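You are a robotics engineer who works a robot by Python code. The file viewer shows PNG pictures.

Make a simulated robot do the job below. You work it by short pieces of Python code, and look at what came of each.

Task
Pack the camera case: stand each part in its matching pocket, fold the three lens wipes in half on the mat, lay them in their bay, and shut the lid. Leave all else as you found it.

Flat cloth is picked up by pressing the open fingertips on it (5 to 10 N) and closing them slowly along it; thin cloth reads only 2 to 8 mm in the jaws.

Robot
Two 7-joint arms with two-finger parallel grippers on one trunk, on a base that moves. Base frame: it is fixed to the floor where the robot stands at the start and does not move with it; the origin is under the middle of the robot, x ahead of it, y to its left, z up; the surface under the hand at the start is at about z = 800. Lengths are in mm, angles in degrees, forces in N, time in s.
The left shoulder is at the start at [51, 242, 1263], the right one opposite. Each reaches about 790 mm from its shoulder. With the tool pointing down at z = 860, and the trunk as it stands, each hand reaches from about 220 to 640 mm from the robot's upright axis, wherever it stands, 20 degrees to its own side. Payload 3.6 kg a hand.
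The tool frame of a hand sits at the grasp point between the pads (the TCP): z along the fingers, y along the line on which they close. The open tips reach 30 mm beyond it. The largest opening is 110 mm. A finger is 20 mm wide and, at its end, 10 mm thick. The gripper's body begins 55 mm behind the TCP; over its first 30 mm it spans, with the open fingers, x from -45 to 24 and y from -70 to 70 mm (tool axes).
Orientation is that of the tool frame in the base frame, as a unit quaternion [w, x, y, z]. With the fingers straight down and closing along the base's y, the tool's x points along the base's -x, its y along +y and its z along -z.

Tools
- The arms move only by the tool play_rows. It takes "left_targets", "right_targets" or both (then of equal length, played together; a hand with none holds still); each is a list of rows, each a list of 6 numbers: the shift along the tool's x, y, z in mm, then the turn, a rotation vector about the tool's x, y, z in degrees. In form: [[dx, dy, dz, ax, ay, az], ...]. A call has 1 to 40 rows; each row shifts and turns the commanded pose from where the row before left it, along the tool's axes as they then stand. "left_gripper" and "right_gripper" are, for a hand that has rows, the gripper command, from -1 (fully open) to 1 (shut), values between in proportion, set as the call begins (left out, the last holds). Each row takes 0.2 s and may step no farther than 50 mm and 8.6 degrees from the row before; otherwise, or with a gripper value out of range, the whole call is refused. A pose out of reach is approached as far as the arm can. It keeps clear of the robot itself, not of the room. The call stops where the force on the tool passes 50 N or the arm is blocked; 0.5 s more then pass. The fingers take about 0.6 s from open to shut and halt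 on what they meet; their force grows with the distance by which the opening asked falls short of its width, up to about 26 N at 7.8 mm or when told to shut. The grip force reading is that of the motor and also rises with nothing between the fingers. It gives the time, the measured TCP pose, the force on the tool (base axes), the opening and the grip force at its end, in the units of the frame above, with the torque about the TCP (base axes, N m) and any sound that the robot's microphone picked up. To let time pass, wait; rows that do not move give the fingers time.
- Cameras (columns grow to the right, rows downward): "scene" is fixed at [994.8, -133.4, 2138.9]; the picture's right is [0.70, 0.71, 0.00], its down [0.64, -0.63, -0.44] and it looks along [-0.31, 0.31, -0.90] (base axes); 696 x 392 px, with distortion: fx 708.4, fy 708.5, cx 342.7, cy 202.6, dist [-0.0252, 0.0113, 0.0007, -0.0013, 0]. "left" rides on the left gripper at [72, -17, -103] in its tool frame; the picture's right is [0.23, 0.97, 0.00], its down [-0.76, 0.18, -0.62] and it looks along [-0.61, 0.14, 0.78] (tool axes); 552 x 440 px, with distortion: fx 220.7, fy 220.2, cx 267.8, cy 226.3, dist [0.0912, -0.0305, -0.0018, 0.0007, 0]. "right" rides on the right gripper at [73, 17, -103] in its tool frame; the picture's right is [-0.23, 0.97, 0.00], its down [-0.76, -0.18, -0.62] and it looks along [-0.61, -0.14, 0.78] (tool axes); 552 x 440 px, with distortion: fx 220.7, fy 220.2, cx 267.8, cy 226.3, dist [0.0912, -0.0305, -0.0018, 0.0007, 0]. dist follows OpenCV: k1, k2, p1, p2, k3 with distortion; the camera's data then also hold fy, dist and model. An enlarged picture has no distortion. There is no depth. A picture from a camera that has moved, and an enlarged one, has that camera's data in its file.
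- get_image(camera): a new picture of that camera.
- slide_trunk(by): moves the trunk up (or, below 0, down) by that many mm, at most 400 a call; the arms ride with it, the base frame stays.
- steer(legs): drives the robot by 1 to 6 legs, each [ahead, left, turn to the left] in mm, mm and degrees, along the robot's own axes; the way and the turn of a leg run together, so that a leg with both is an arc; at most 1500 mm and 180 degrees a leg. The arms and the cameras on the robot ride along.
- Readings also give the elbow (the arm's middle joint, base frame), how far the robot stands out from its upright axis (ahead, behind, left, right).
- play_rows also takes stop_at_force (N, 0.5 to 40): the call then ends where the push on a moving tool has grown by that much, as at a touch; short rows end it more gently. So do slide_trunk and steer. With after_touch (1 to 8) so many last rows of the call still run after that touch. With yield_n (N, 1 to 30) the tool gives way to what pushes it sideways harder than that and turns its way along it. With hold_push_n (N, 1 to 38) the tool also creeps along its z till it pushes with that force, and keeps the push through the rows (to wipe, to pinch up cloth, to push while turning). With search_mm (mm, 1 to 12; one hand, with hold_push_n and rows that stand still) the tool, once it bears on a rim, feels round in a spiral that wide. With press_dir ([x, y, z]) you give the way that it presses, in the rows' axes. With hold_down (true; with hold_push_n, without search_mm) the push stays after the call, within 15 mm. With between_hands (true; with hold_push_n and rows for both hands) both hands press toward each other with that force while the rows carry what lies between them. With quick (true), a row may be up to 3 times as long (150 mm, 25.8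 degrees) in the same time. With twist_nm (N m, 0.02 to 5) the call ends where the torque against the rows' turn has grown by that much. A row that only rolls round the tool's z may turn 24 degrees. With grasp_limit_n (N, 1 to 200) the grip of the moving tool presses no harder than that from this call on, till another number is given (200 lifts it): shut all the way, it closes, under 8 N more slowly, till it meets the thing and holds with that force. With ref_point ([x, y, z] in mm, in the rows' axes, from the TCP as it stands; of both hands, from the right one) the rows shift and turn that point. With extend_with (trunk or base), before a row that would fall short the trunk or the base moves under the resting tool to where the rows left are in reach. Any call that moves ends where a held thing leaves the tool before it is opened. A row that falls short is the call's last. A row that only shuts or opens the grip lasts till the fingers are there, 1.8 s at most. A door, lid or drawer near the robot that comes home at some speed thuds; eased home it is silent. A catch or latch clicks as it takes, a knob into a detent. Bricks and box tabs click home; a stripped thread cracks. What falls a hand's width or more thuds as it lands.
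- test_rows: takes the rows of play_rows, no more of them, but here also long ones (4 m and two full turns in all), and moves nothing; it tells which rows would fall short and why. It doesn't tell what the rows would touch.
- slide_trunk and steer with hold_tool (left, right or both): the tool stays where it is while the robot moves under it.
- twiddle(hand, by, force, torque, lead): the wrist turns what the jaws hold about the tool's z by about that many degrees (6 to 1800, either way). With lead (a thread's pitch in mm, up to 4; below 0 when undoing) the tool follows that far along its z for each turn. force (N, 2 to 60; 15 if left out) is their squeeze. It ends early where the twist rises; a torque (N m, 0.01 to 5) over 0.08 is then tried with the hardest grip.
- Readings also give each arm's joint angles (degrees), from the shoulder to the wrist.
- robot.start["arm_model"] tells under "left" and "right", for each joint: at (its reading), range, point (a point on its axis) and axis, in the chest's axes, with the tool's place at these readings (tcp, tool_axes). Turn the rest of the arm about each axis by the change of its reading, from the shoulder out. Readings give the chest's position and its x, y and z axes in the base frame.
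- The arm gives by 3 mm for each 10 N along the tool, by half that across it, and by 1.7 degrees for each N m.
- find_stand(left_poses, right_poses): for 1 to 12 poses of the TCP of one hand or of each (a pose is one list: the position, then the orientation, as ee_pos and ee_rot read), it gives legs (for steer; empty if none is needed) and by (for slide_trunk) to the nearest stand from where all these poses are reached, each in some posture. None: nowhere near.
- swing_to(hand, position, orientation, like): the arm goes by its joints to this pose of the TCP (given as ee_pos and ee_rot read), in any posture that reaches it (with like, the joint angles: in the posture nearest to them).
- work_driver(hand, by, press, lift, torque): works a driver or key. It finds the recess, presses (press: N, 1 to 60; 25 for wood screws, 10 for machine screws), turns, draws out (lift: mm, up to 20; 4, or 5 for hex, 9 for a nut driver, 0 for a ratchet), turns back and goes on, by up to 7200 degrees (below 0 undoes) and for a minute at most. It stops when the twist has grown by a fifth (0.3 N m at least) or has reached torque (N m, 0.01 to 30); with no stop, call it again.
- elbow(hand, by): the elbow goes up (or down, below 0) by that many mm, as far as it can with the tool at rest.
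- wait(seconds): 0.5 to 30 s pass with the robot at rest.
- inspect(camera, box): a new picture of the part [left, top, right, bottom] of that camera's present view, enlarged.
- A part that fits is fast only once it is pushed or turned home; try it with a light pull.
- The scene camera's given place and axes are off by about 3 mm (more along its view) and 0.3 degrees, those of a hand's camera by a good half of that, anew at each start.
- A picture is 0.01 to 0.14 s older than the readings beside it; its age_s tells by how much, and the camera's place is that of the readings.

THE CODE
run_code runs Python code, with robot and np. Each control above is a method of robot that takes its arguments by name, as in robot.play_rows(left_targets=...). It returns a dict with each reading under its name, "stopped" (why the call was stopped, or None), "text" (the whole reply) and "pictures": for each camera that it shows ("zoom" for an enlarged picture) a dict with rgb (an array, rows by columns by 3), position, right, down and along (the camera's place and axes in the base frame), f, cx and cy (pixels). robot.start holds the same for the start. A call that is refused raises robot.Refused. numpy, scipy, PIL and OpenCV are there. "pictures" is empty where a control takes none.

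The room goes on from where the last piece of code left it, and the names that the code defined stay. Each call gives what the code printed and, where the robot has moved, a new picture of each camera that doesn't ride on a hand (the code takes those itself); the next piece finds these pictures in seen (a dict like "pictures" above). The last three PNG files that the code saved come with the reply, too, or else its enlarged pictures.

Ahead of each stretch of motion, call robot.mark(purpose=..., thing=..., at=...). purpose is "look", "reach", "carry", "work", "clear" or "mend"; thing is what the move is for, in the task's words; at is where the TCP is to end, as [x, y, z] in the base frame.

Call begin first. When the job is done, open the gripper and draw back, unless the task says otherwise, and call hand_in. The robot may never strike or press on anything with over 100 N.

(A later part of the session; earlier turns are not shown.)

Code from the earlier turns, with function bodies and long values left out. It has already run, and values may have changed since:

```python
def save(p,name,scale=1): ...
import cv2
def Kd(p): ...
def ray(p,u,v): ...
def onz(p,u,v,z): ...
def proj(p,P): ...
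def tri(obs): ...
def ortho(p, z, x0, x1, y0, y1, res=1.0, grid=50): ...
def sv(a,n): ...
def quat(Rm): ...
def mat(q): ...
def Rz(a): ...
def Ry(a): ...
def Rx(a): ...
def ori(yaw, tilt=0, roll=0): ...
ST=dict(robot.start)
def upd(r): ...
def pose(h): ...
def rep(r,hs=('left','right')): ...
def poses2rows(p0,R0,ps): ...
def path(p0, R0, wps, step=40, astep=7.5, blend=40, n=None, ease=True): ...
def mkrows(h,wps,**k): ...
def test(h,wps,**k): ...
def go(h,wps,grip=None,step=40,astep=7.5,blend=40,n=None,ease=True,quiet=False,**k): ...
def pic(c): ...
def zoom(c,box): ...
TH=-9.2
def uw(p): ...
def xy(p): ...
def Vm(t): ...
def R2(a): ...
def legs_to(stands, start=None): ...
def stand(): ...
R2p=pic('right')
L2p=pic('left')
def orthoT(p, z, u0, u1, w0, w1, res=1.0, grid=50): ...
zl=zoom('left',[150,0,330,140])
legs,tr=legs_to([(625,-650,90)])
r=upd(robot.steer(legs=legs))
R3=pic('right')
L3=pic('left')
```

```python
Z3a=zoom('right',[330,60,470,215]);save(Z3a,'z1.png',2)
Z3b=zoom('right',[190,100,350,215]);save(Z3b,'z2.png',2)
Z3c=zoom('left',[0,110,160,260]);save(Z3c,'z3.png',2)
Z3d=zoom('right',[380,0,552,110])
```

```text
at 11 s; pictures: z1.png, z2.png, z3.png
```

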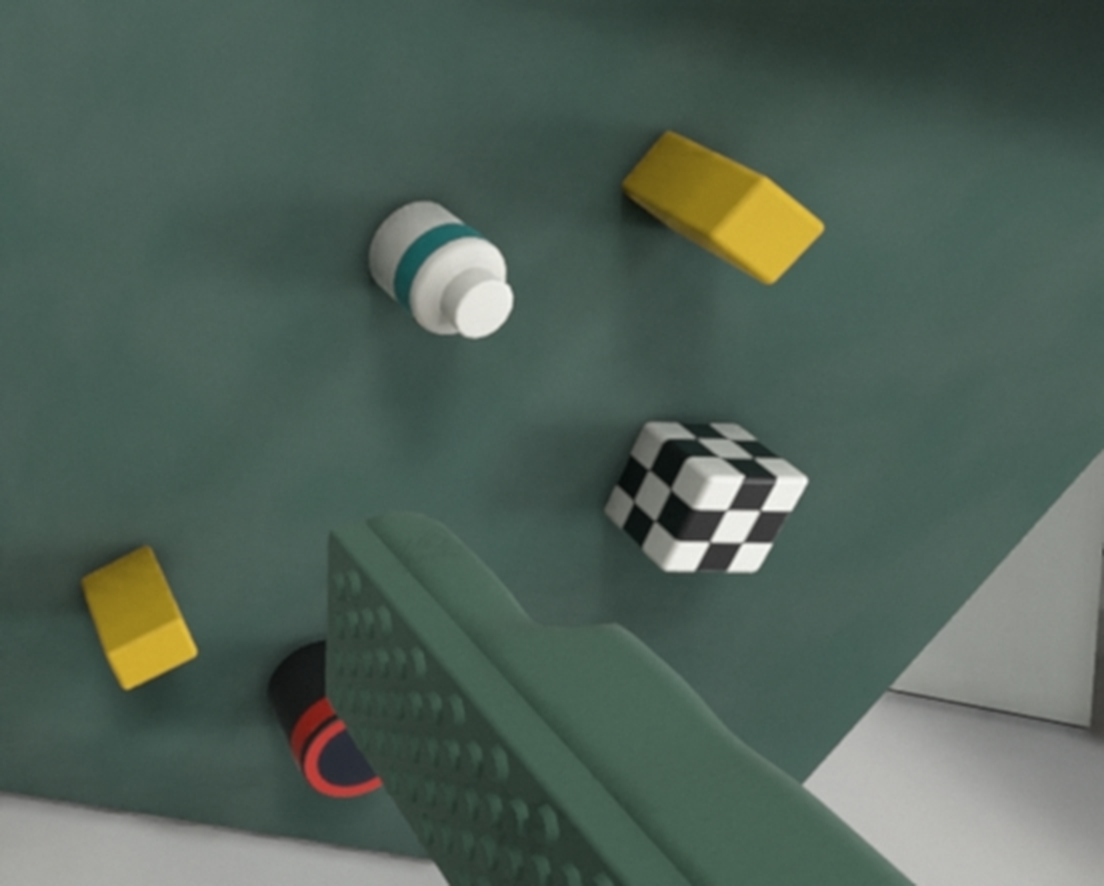

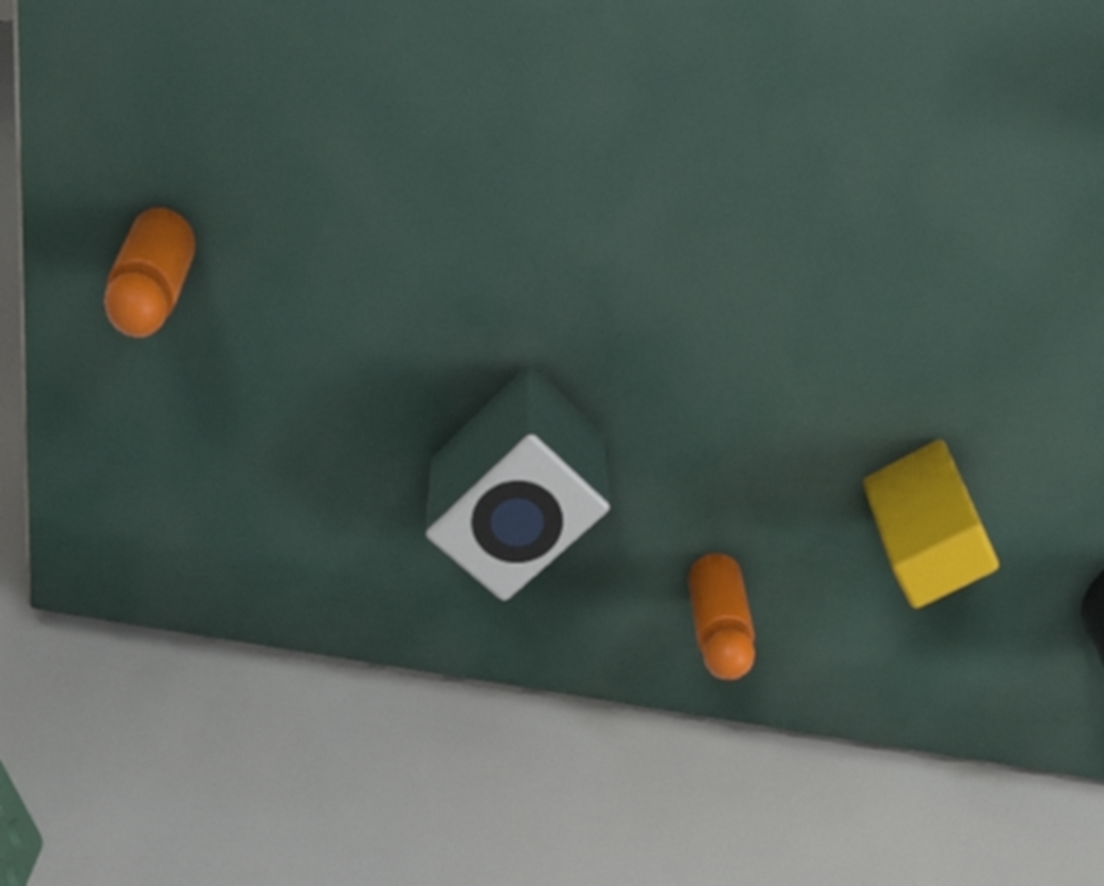

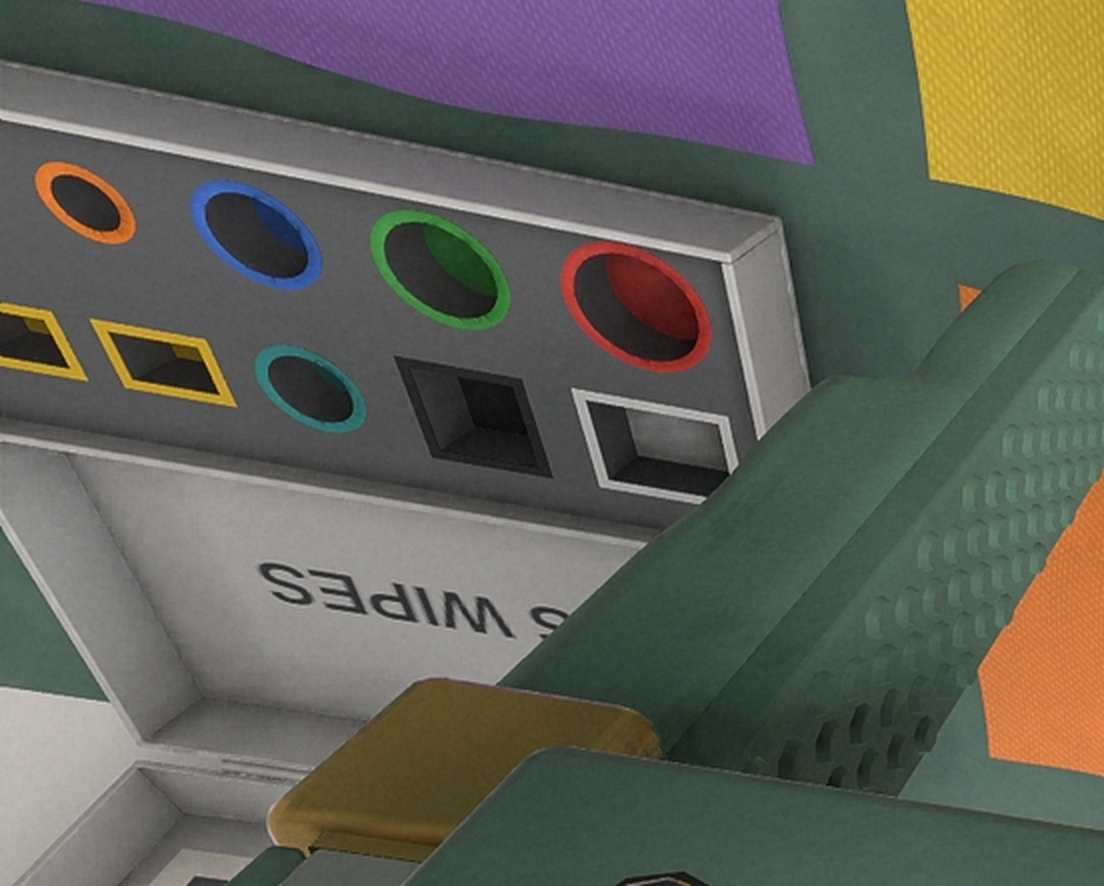

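```python
def T(u,w,z): return xy([u,w,z])
def oriT(yaw,tilt=0,roll=0): return ori(yaw+TH,tilt,roll)
for tgt in [(1110,105,850),(1220,10,860),(1200,180,850),(690,40,880),(960,-260,850)]:
    for tilt in (0,30):
        p0,R0_=pose('right')
        rows=poses2rows(p0,R0_,[(T(*tgt),oriT(60,tilt))])
        r=robot.test_rows(right_targets=rows);print(tgt,tilt,r['text'])
        r=robot.find_stand(right_poses=[list(T(*tgt))+quat(oriT(60,tilt))]);print('   ',r['text'].replace('\n',' '))
```

```text
(1110, 105, 850) 0 right hand would fall short: row 1 (row 1: joint 7 at its end (1 is at the shoulder); short by 200.0 mm and 15.0 degrees; no clear posture reaches the last pose from here; it does with the base 100.0 mm ahead and 0.0 to the left and the trunk moved by -300.0; with extend_with the robot looks for a place from which the rows are in reach)
    legs: [[150.0, -75.0, 0.0], [0.0, 0.0, 30.0]] by: -100.0
(1110, 105, 850) 30 right hand would fall short: row 1 (row 1: the arm is stretched; short by 126.0 mm and 12.0 degrees; the last pose is in reach with the trunk moved by -300.0 mm; with extend_with the robot looks for a place from which the rows are in reach)
    legs: [[150.0, -75.0, 0.0]] by: -100.0
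(1220, 10, 860) 0 right hand would fall short: row 1 (row 1: joint 7 at its end (1 is at the shoulder); short by 164.0 mm and 14.0 degrees; the last pose is in reach with the trunk moved by -350.0 mm; with extend_with the robot looks for a place from which the rows are in reach)
    legs: [[150.0, -75.0, 0.0], [0.0, 0.0, 15.0]] by: -100.0
(1220, 10, 860) 30 right hand would fall short: row 1 (row 1: joint 7 at its end (1 is at the shoulder); short by 67.0 mm and 7.0 degrees; the last pose is in reach with the trunk moved by -200.0 mm; with extend_with the robot looks for a place from which the rows are in reach)
    legs: [[150.0, 0.0, 0.0]] by: -100.0
(1200, 180, 850) 0 right hand would fall short: row 1 (row 1: joint 7 at its end (1 is at the shoulder); short by 297.0 mm and 19.0 degrees; no clear posture reaches the last pose from here; it does with the base 300.0 mm ahead and 0.0 to the left and the trunk moved by -150.0; with extend_with the robot looks for a place from which the rows are in reach)
    legs: [[1050.0, 75.0, 0.0], [0.0, 0.0, -15.0]] by: -300.0
(1200, 180, 850) 30 right hand would fall short: row 1 (row 1: the arm is stretched; short by 239.0 mm and 19.0 degrees; no clear posture reaches the last pose from here; it does with the base 71.0 mm ahead and -71.0 to the left and the trunk moved by -300.0; with extend_with the robot looks for a place from which the rows are in reach)
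    legs: [[150.0, -75.0, 0.0], [0.0, 0.0, 30.0]] by: -100.0
(690, 40, 880) 0 right hand would fall short: row 1 (row 1: the arm is stretched; short by 122.0 mm and 9.0 degrees; the last pose is in reach with the trunk moved by -250.0 mm; with extend_with the robot looks for a place from which the rows are in reach)
    legs: [[150.0, 75.0, 0.0]] by: -100.0
(690, 40, 880) 30 right hand would fall short: row 1 (row 1: the arm is stretched; short by 59.0 mm and 5.0 degrees; the last pose is in reach with the trunk moved by -200.0 mm; with extend_with the robot looks for a place from which the rows are in reach)
    legs: [[75.0, 0.0, 0.0]] by: -200.0
(960, -260, 850) 0 every row is in reach
    legs: [] by: 0.0
(960, -260, 850) 30 right hand would fall short: row 1 (row 1: joint 3, 5 at its end (1 is at the shoulder); short by 44.0 mm and 6.0 degrees; another posture of the arm reaches the last pose; with extend_with the robot looks for a place from which the rows are in reach)
    legs: [] by: 0.0
at 11 s; pictures: scene
```

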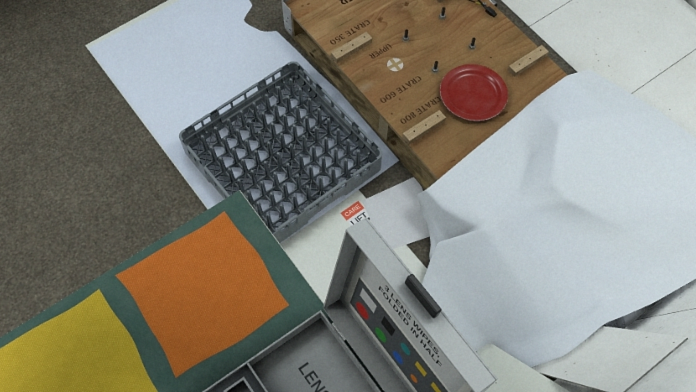

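```python
robot.mark(purpose='reach',thing='the parts',at=[1007,-402,988])
r=upd(robot.slide_trunk(by=-180));print(r['text']);print(stand())
def chest():
    c=np.array(ST['chest position']);A=np.array(ST['chest axes']);x,y,h=ST['robot x, y, heading']
    return np.round(R2(-h)@(c[:2]-[x,y]),1),c[2],round(float(np.degrees(np.arcsin(-A[0,2]))),1)
print(chest())
R4=pic('right');L4=pic('left');save(R4,'r.png',2);save(L4,'l.png',2)
```

```text
t: 13.5
left_ee_pos: [318.1, -301.8, 1025.3]
left_ee_rot: [0.0, -0.644, 0.765, 0.003]
left_contact_force: [0.2, 0.0, 0.3]
left_ft_torque: [0.01, 0.03, 0.01]
left_opening: 110.1
left_grasp_force: 0.1
left_joint angles: [135.6, 64.5, -97.3, 125.8, 155.3, -123.1, 104.7]
left_elbow: [58.9, -416.1, 1159.0]
right_ee_pos: [1005.4, -402.6, 988.7]
right_ee_rot: [0.044, -0.133, 0.99, 0.007]
right_contact_force: [-0.2, 0.1, 0.2]
right_ft_torque: [-0.03, -0.01, 0.0]
right_opening: 110.1
right_grasp_force: 0.2
right_joint angles: [114.8, 82.8, -81.6, 118.3, -135.8, 135.3, -130.1]
right_elbow: [1090.1, -666.1, 1096.0]
trunk travel left (down, up): [-198.0, 565.0]
robot x, y, heading: [522.2, -750.0, 80.4]
stands out: [490.0, 290.0, 580.0, 610.0]
chest position: [535.9, -658.1, 1085.0]
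chest axes: [[0.1619, 0.9537, -0.2534], [-0.9859, 0.1673, -0.0001], [0.0423, 0.2499, 0.9673]]
[ 635.4 -656.9   89.6]
(array([92.9,  1.8]), np.float64(1085.0), 14.7)
at 13 s; pictures: scene, r.png, l.png
```

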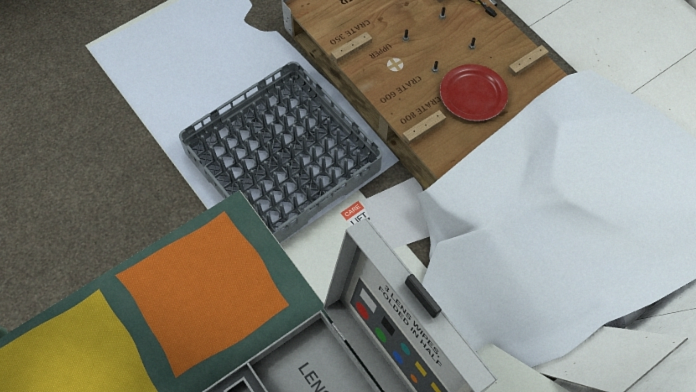

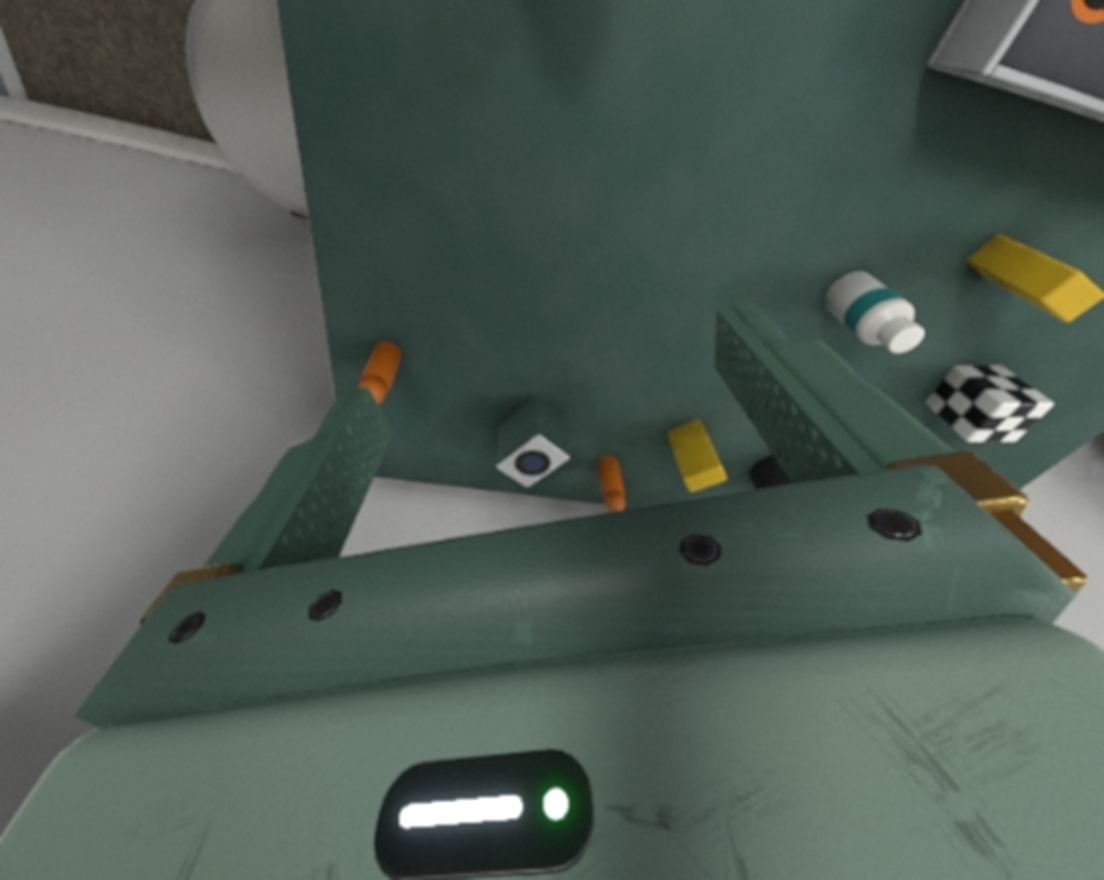

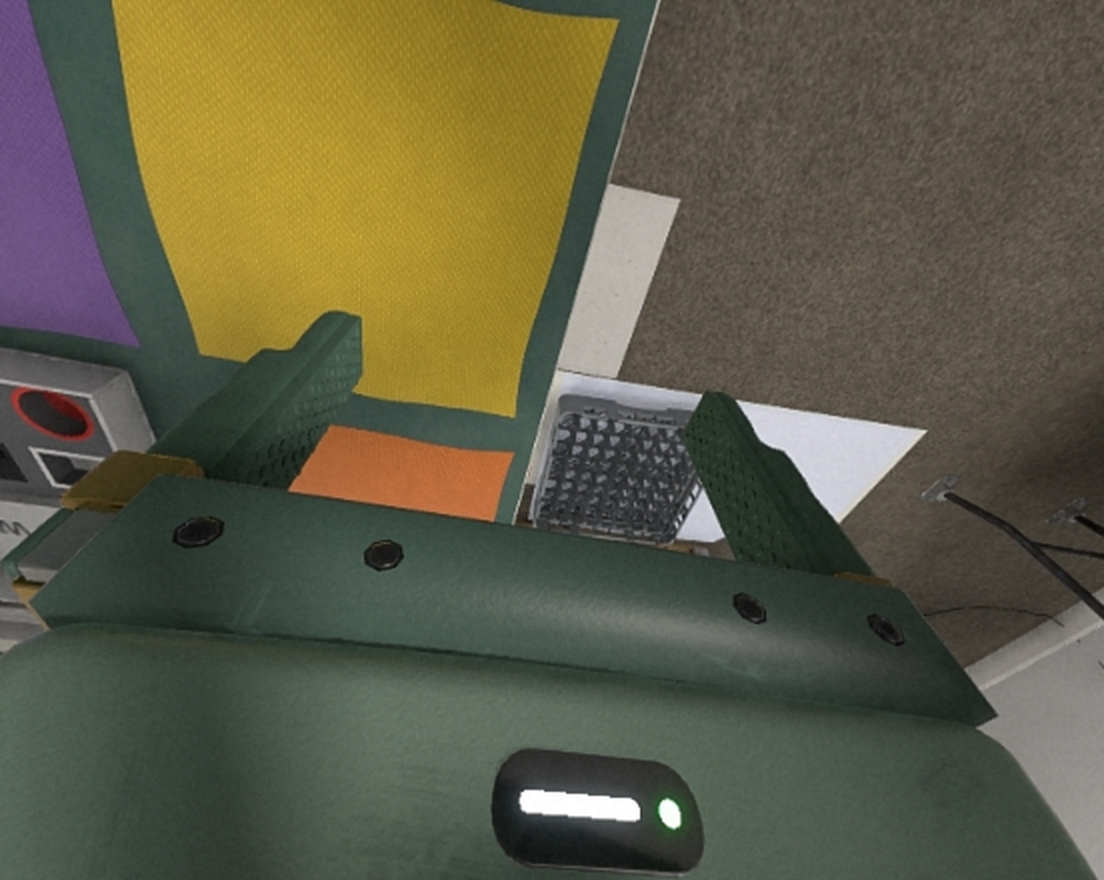

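```python
Z4a=zoom('right',[400,100,552,240]);Z4b=zoom('right',[160,150,400,270])
legs,tr=legs_to([(655,-580,106)]);print(legs)
robot.mark(purpose='reach',thing='the parts',at=list(T(950,-60,989)))
r=upd(robot.steer(legs=legs,stop_at_force=None) if False else robot.steer(legs=legs));rep(r);print(stand(),chest(),ST['stands out'],uw(ST['right_elbow']),uw(ST['right_ee_pos']))
R5=pic('right');L5=pic('left');save(R5,'r.png',2)
sv(orthoT(R5,800,600,1350,-450,350,0.75,50),'or.png')
```

```text
[[73.7416641066045, -29.95871868372312, 16.39999999999999]]
t 15.3 stopped None
left [ 233.9 -301.4 1024.4] z [-0.006 -0.    -1.   ] y [-0.994 -0.11   0.006] F [0.2, 0.2, 0.1] open 110.1 grip 0.0 q [135.5, 64.4, -97.3, 125.6, 155.3, -123.1, 104.6]
right [ 922.1 -208.6  988.4] z [ 0.076  0.046 -0.996] y [-0.52   0.854 -0.   ] F [-0.1, 0.2, 0.1] open 110.1 grip 0.0 q [114.9, 82.9, -81.7, 118.3, -135.8, 135.5, -130.1]
[ 655.2 -577.9  105.5] (array([92.1,  2.6]), np.float64(1084.7), 14.7) [490.0, 320.0, 580.0, 610.0] [1133.44830063 -261.24350673 1095.9       ] [943.58956578 -58.49018172 988.4       ]
at 15 s; pictures: scene, r.png, or.png
```

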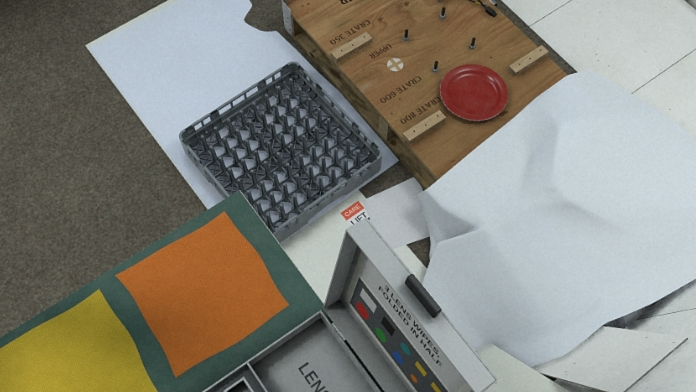

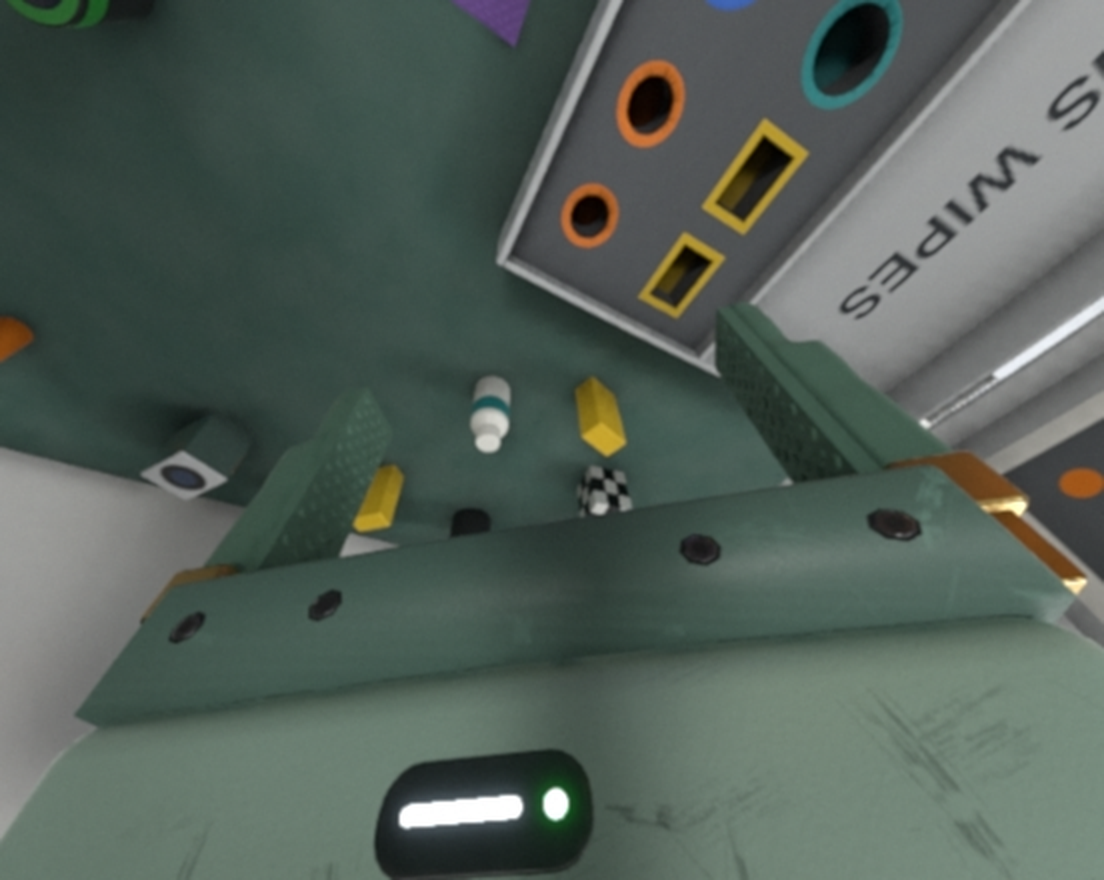

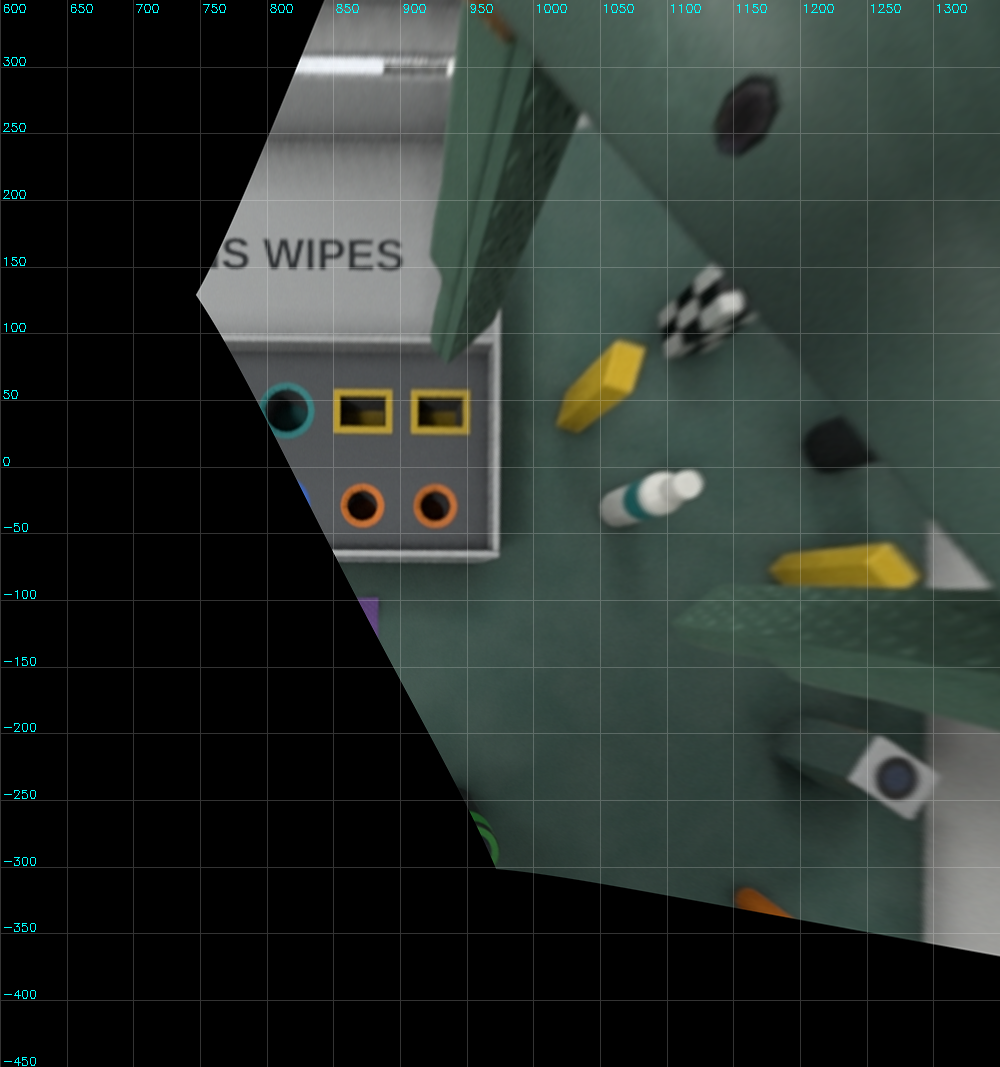

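```python
Z5a=zoom('right',[150,170,340,290]);Z5b=zoom('right',[240,0,470,200]);Z5c=zoom('right',[50,170,170,270])
save(Z4a,'z1.png',2);save(Z4b,'z2.png',2);save(Z5a,'z3.png',2)
```

```text
at 15 s; pictures: z1.png, z2.png, z3.png
```

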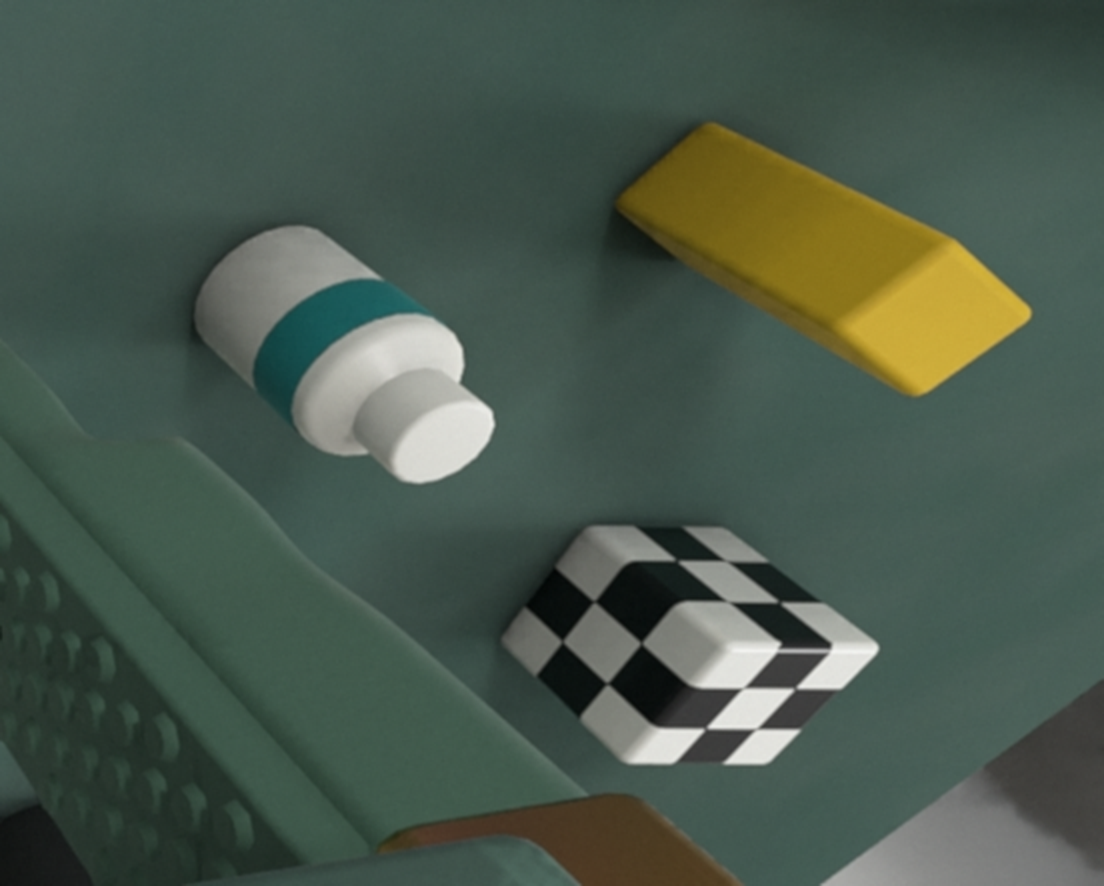

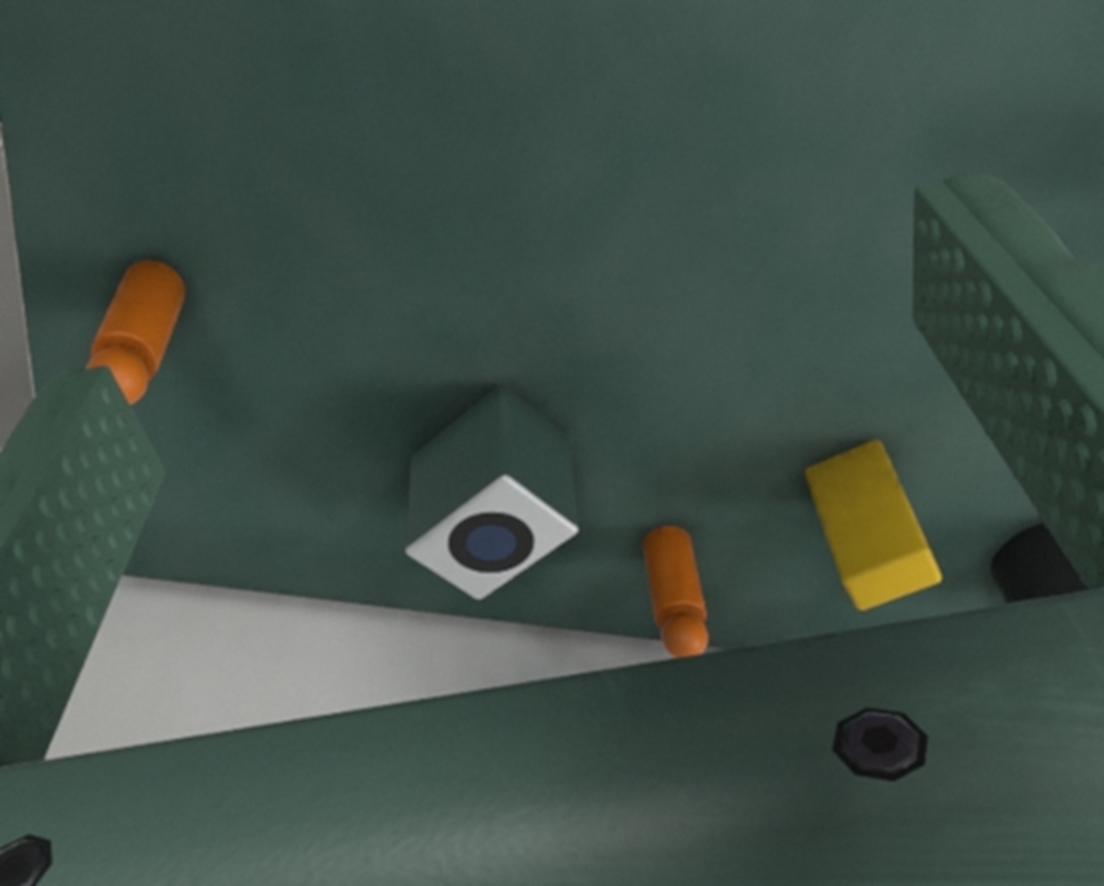

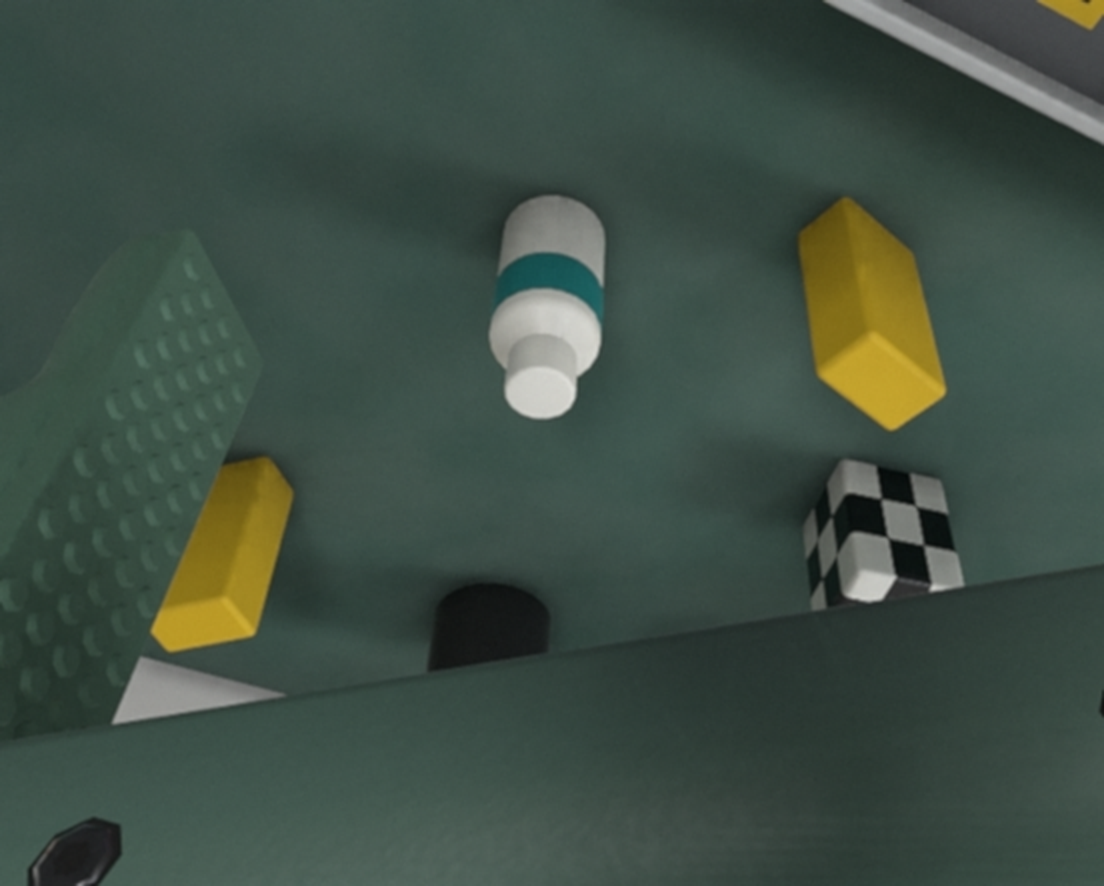

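```python
def t2(*obs,s=2):
    X,e=tri([(p,(u+.5)/s-.5,(v+.5)/s-.5) for p,u,v in obs]);return np.round(uw(X),1),e
def o2(p,u,v,z,s=2): return np.round(uw(onz(p,(u+.5)/s-.5,(v+.5)/s-.5,z)),1)
print('YA bottom')
for a,b,c in [((622,187),(614,204),(797,238)),((668,130),(711,121),(847,196))]: print(t2((Z3a,*a),(Z4a,*b),(Z5a,*c)),t2((Z3a,*a),(Z4a,*b)))
print('YA top')
for a,b,c in zip([(712,241),(766,177),(825,228),(770,285)],[(836,327),(951,239),(1033,314),(917,398)],[(817,375),(873,334),(947,393),(892,432)]): print(t2((Z3a,*a),(Z4a,*b),(Z5a,*c)),t2((Z3a,*a),(Z4a,*b)))
print('bottle',t2((Z3a,484,309),(Z4a,443,441),(Z5a,540,392)))
print('cube')
for a,b in zip([(603,511),(647,421),(738,423),(669,574),(712,476),(810,479),(757,574)],[(500,641),(589,525),(723,527),(622,765),(731,650),(882,650),(770,765)]): print(t2((Z3a,*a),(Z4a,*b)))
print('cam')
for a,b in zip([(532,433),(611,507),(505,602),(425,535),(530,369)],[(506,475),(580,530),(479,600),(405,551),(500,387)]): print(t2((Z3b,*a),(Z4b,*b)))
print('YB')
for a,b in zip([(81,581),(149,545),(112,657),(183,619),(198,655),(127,691)],[(806,471),(878,439),(845,580),(926,548),(943,579),(861,610)]): print(t2((Z3a,*a),(Z4b,*b)))
print('OA',t2((Z3b,138,303),(Z4b,120,375)),'OB',t2((Z3b,729,654),(Z4b,686,636)))
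save(Z5b,'z1.png',2);save(Z3d,'z2.png',2)
```

```text
YA bottom
(array([1032.2,   26.2,  806.7]), [1.9, 0.5, 2.2]) (array([1033.4,   31.4,  801.8]), [0.3, 0.3])
(array([1015.4,   30.7,  807. ]), [1.6, 0.7, 2.2]) (array([1016.2,   34.3,  804.3]), [0.1, 0.1])
YA top
(array([1032.5,   26.9,  859.7]), [2.3, 0.2, 2.2]) (array([1033.8,   33.1,  854.7]), [0.3, 0.3])
(array([1015.9,   31.1,  860. ]), [1.8, 0.3, 1.8]) (array([1016.7,   36.1,  856.1]), [0.2, 0.2])
(array([1023.8,   57. ,  859.8]), [1.6, 0.5, 2.1]) (array([1024.5,   60.8,  857.7]), [0.0, 0.0])
(array([1040.1,   52.3,  859.9]), [1.4, 0.5, 1.9]) (array([1040.8,   55.2,  858.4]), [0.1, 0.1])
bottle (array([1060.4,  -30.7,  866.5]), [1.8, 0.4, 2.2])
cube
(array([1130.3,   89.2,  804.8]), [0.2, 0.2])
(array([1097.6,   84.9,  803.9]), [0.2, 0.2])
(array([1092.6,  118.7,  802.5]), [0.5, 0.5])
(array([1134.1,   96.9,  844.2]), [0.7, 0.7])
(array([1097.7,   82.7,  851. ]), [0.6, 0.6])
(array([1092.7,  117.1,  849.4]), [0.5, 0.5])
(array([1126. ,  124.5,  848.4]), [0.1, 0.1])
cam
(array([1175.8, -207.6,  849.7]), [0.5, 0.5])
(array([1194.7, -179.8,  849.1]), [0.5, 0.5])
(array([1232.6, -205. ,  849.2]), [0.7, 0.7])
(array([1214.3, -232.8,  848.6]), [0.5, 0.5])
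(array([1177.9, -207.3,  802.5]), [1.0, 1.0])
YB
(array([1194.4,  -91.9,  802.9]), [0.2, 0.2])
(array([1176.5,  -71.4,  801.5]), [0.6, 0.6])
(array([1196.9,  -89.4,  853.8]), [0.8, 0.8])
(array([1177.7,  -70.5,  854.5]), [0.9, 0.9])
(array([1188.9,  -60. ,  856.2]), [0.3, 0.3])
(array([1208. ,  -79.6,  855.9]), [0.5, 0.5])
OA (array([1158.3, -318.4,  850.9]), [0.4, 0.4]) OB (array([1238. , -130.4,  849.8]), [0.2, 0.2])
at 15 s; pictures: z1.png, z2.png
```

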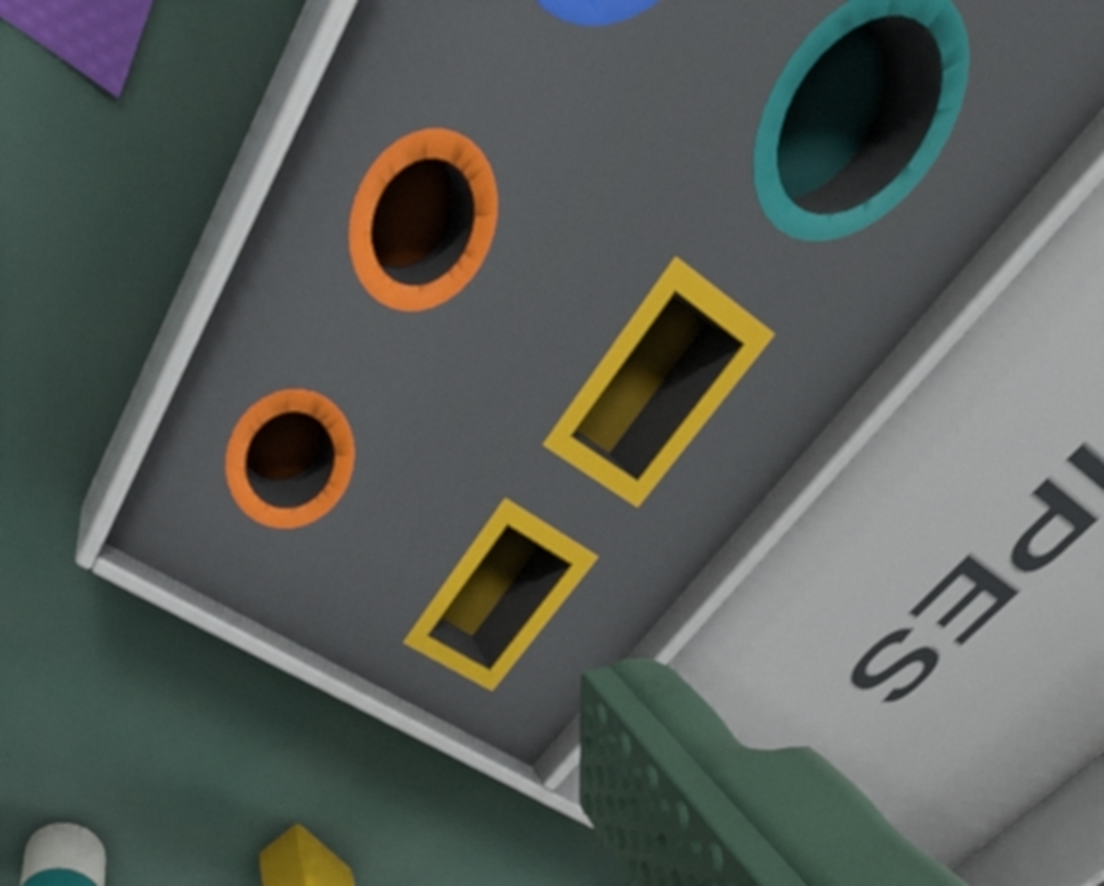

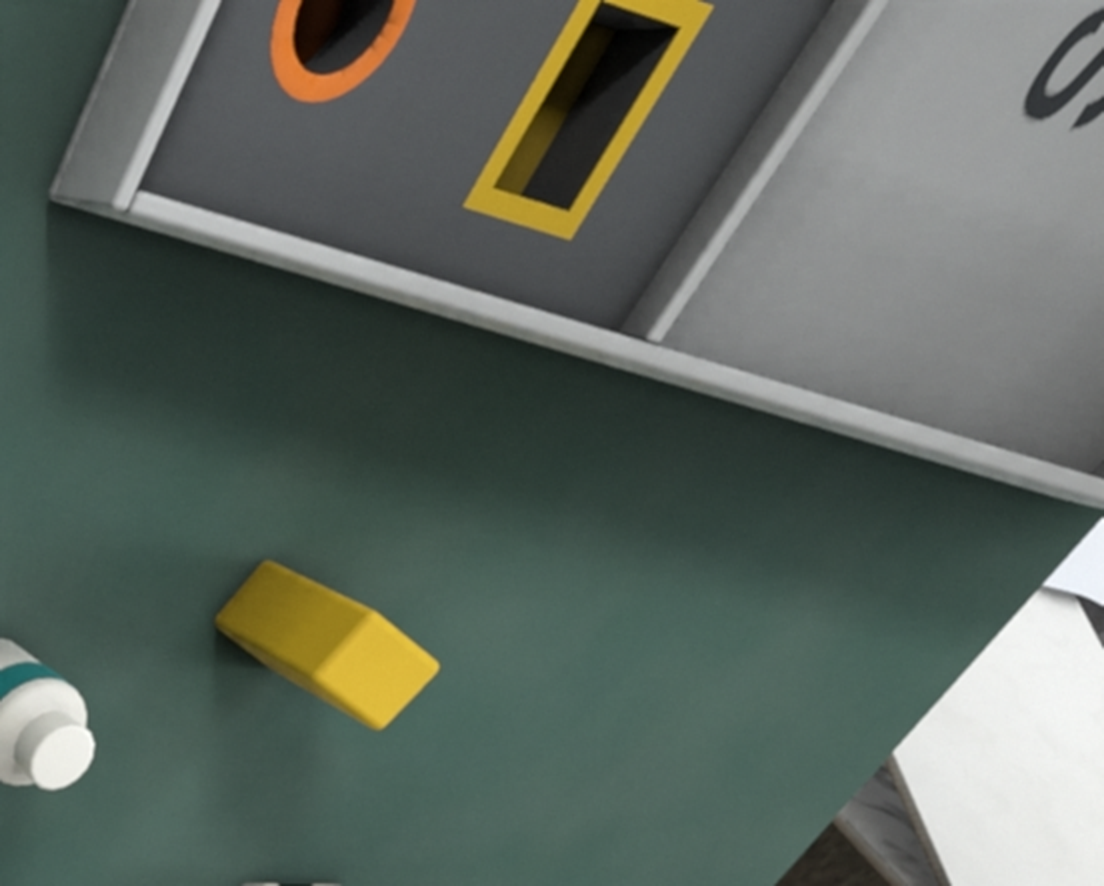

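```python
for a,b in zip([(403,642),(493,691),(599,556),(88,570),(548,785)],[(463,208),(571,240),(714,4),(120,212),(654,341)]): print(t2((Z5b,*a),(Z3d,*b)))
print('case corner bottom',o2(Z3d,48,198,803))
# left camera, stands 3 and 4
Z5l=zoom('left',[0,100,200,280]);save(Z5l,'z1.png',2)
sv(orthoT(Z3c,832,640,980,-90,130,0.3,10),'z2.png')
sv(orthoT(Z5b,832,760,980,-90,130,0.2,10),'z3.png')
```

```text
(array([942.8,  11.8, 835.8]), [2.1, 2.1])
(array([943. ,  41.1, 834.9]), [1.9, 1.9])
(array([904.2,  40.5, 835.8]), [1.8, 1.8])
(array([959.1, -67.5, 844.6]), [1.5, 1.5])
(array([955.5,  68.7, 842.8]), [2.3, 2.3])
case corner bottom [959.4 -66.1 803. ]
at 15 s; pictures: z1.png, z2.png, z3.png
```

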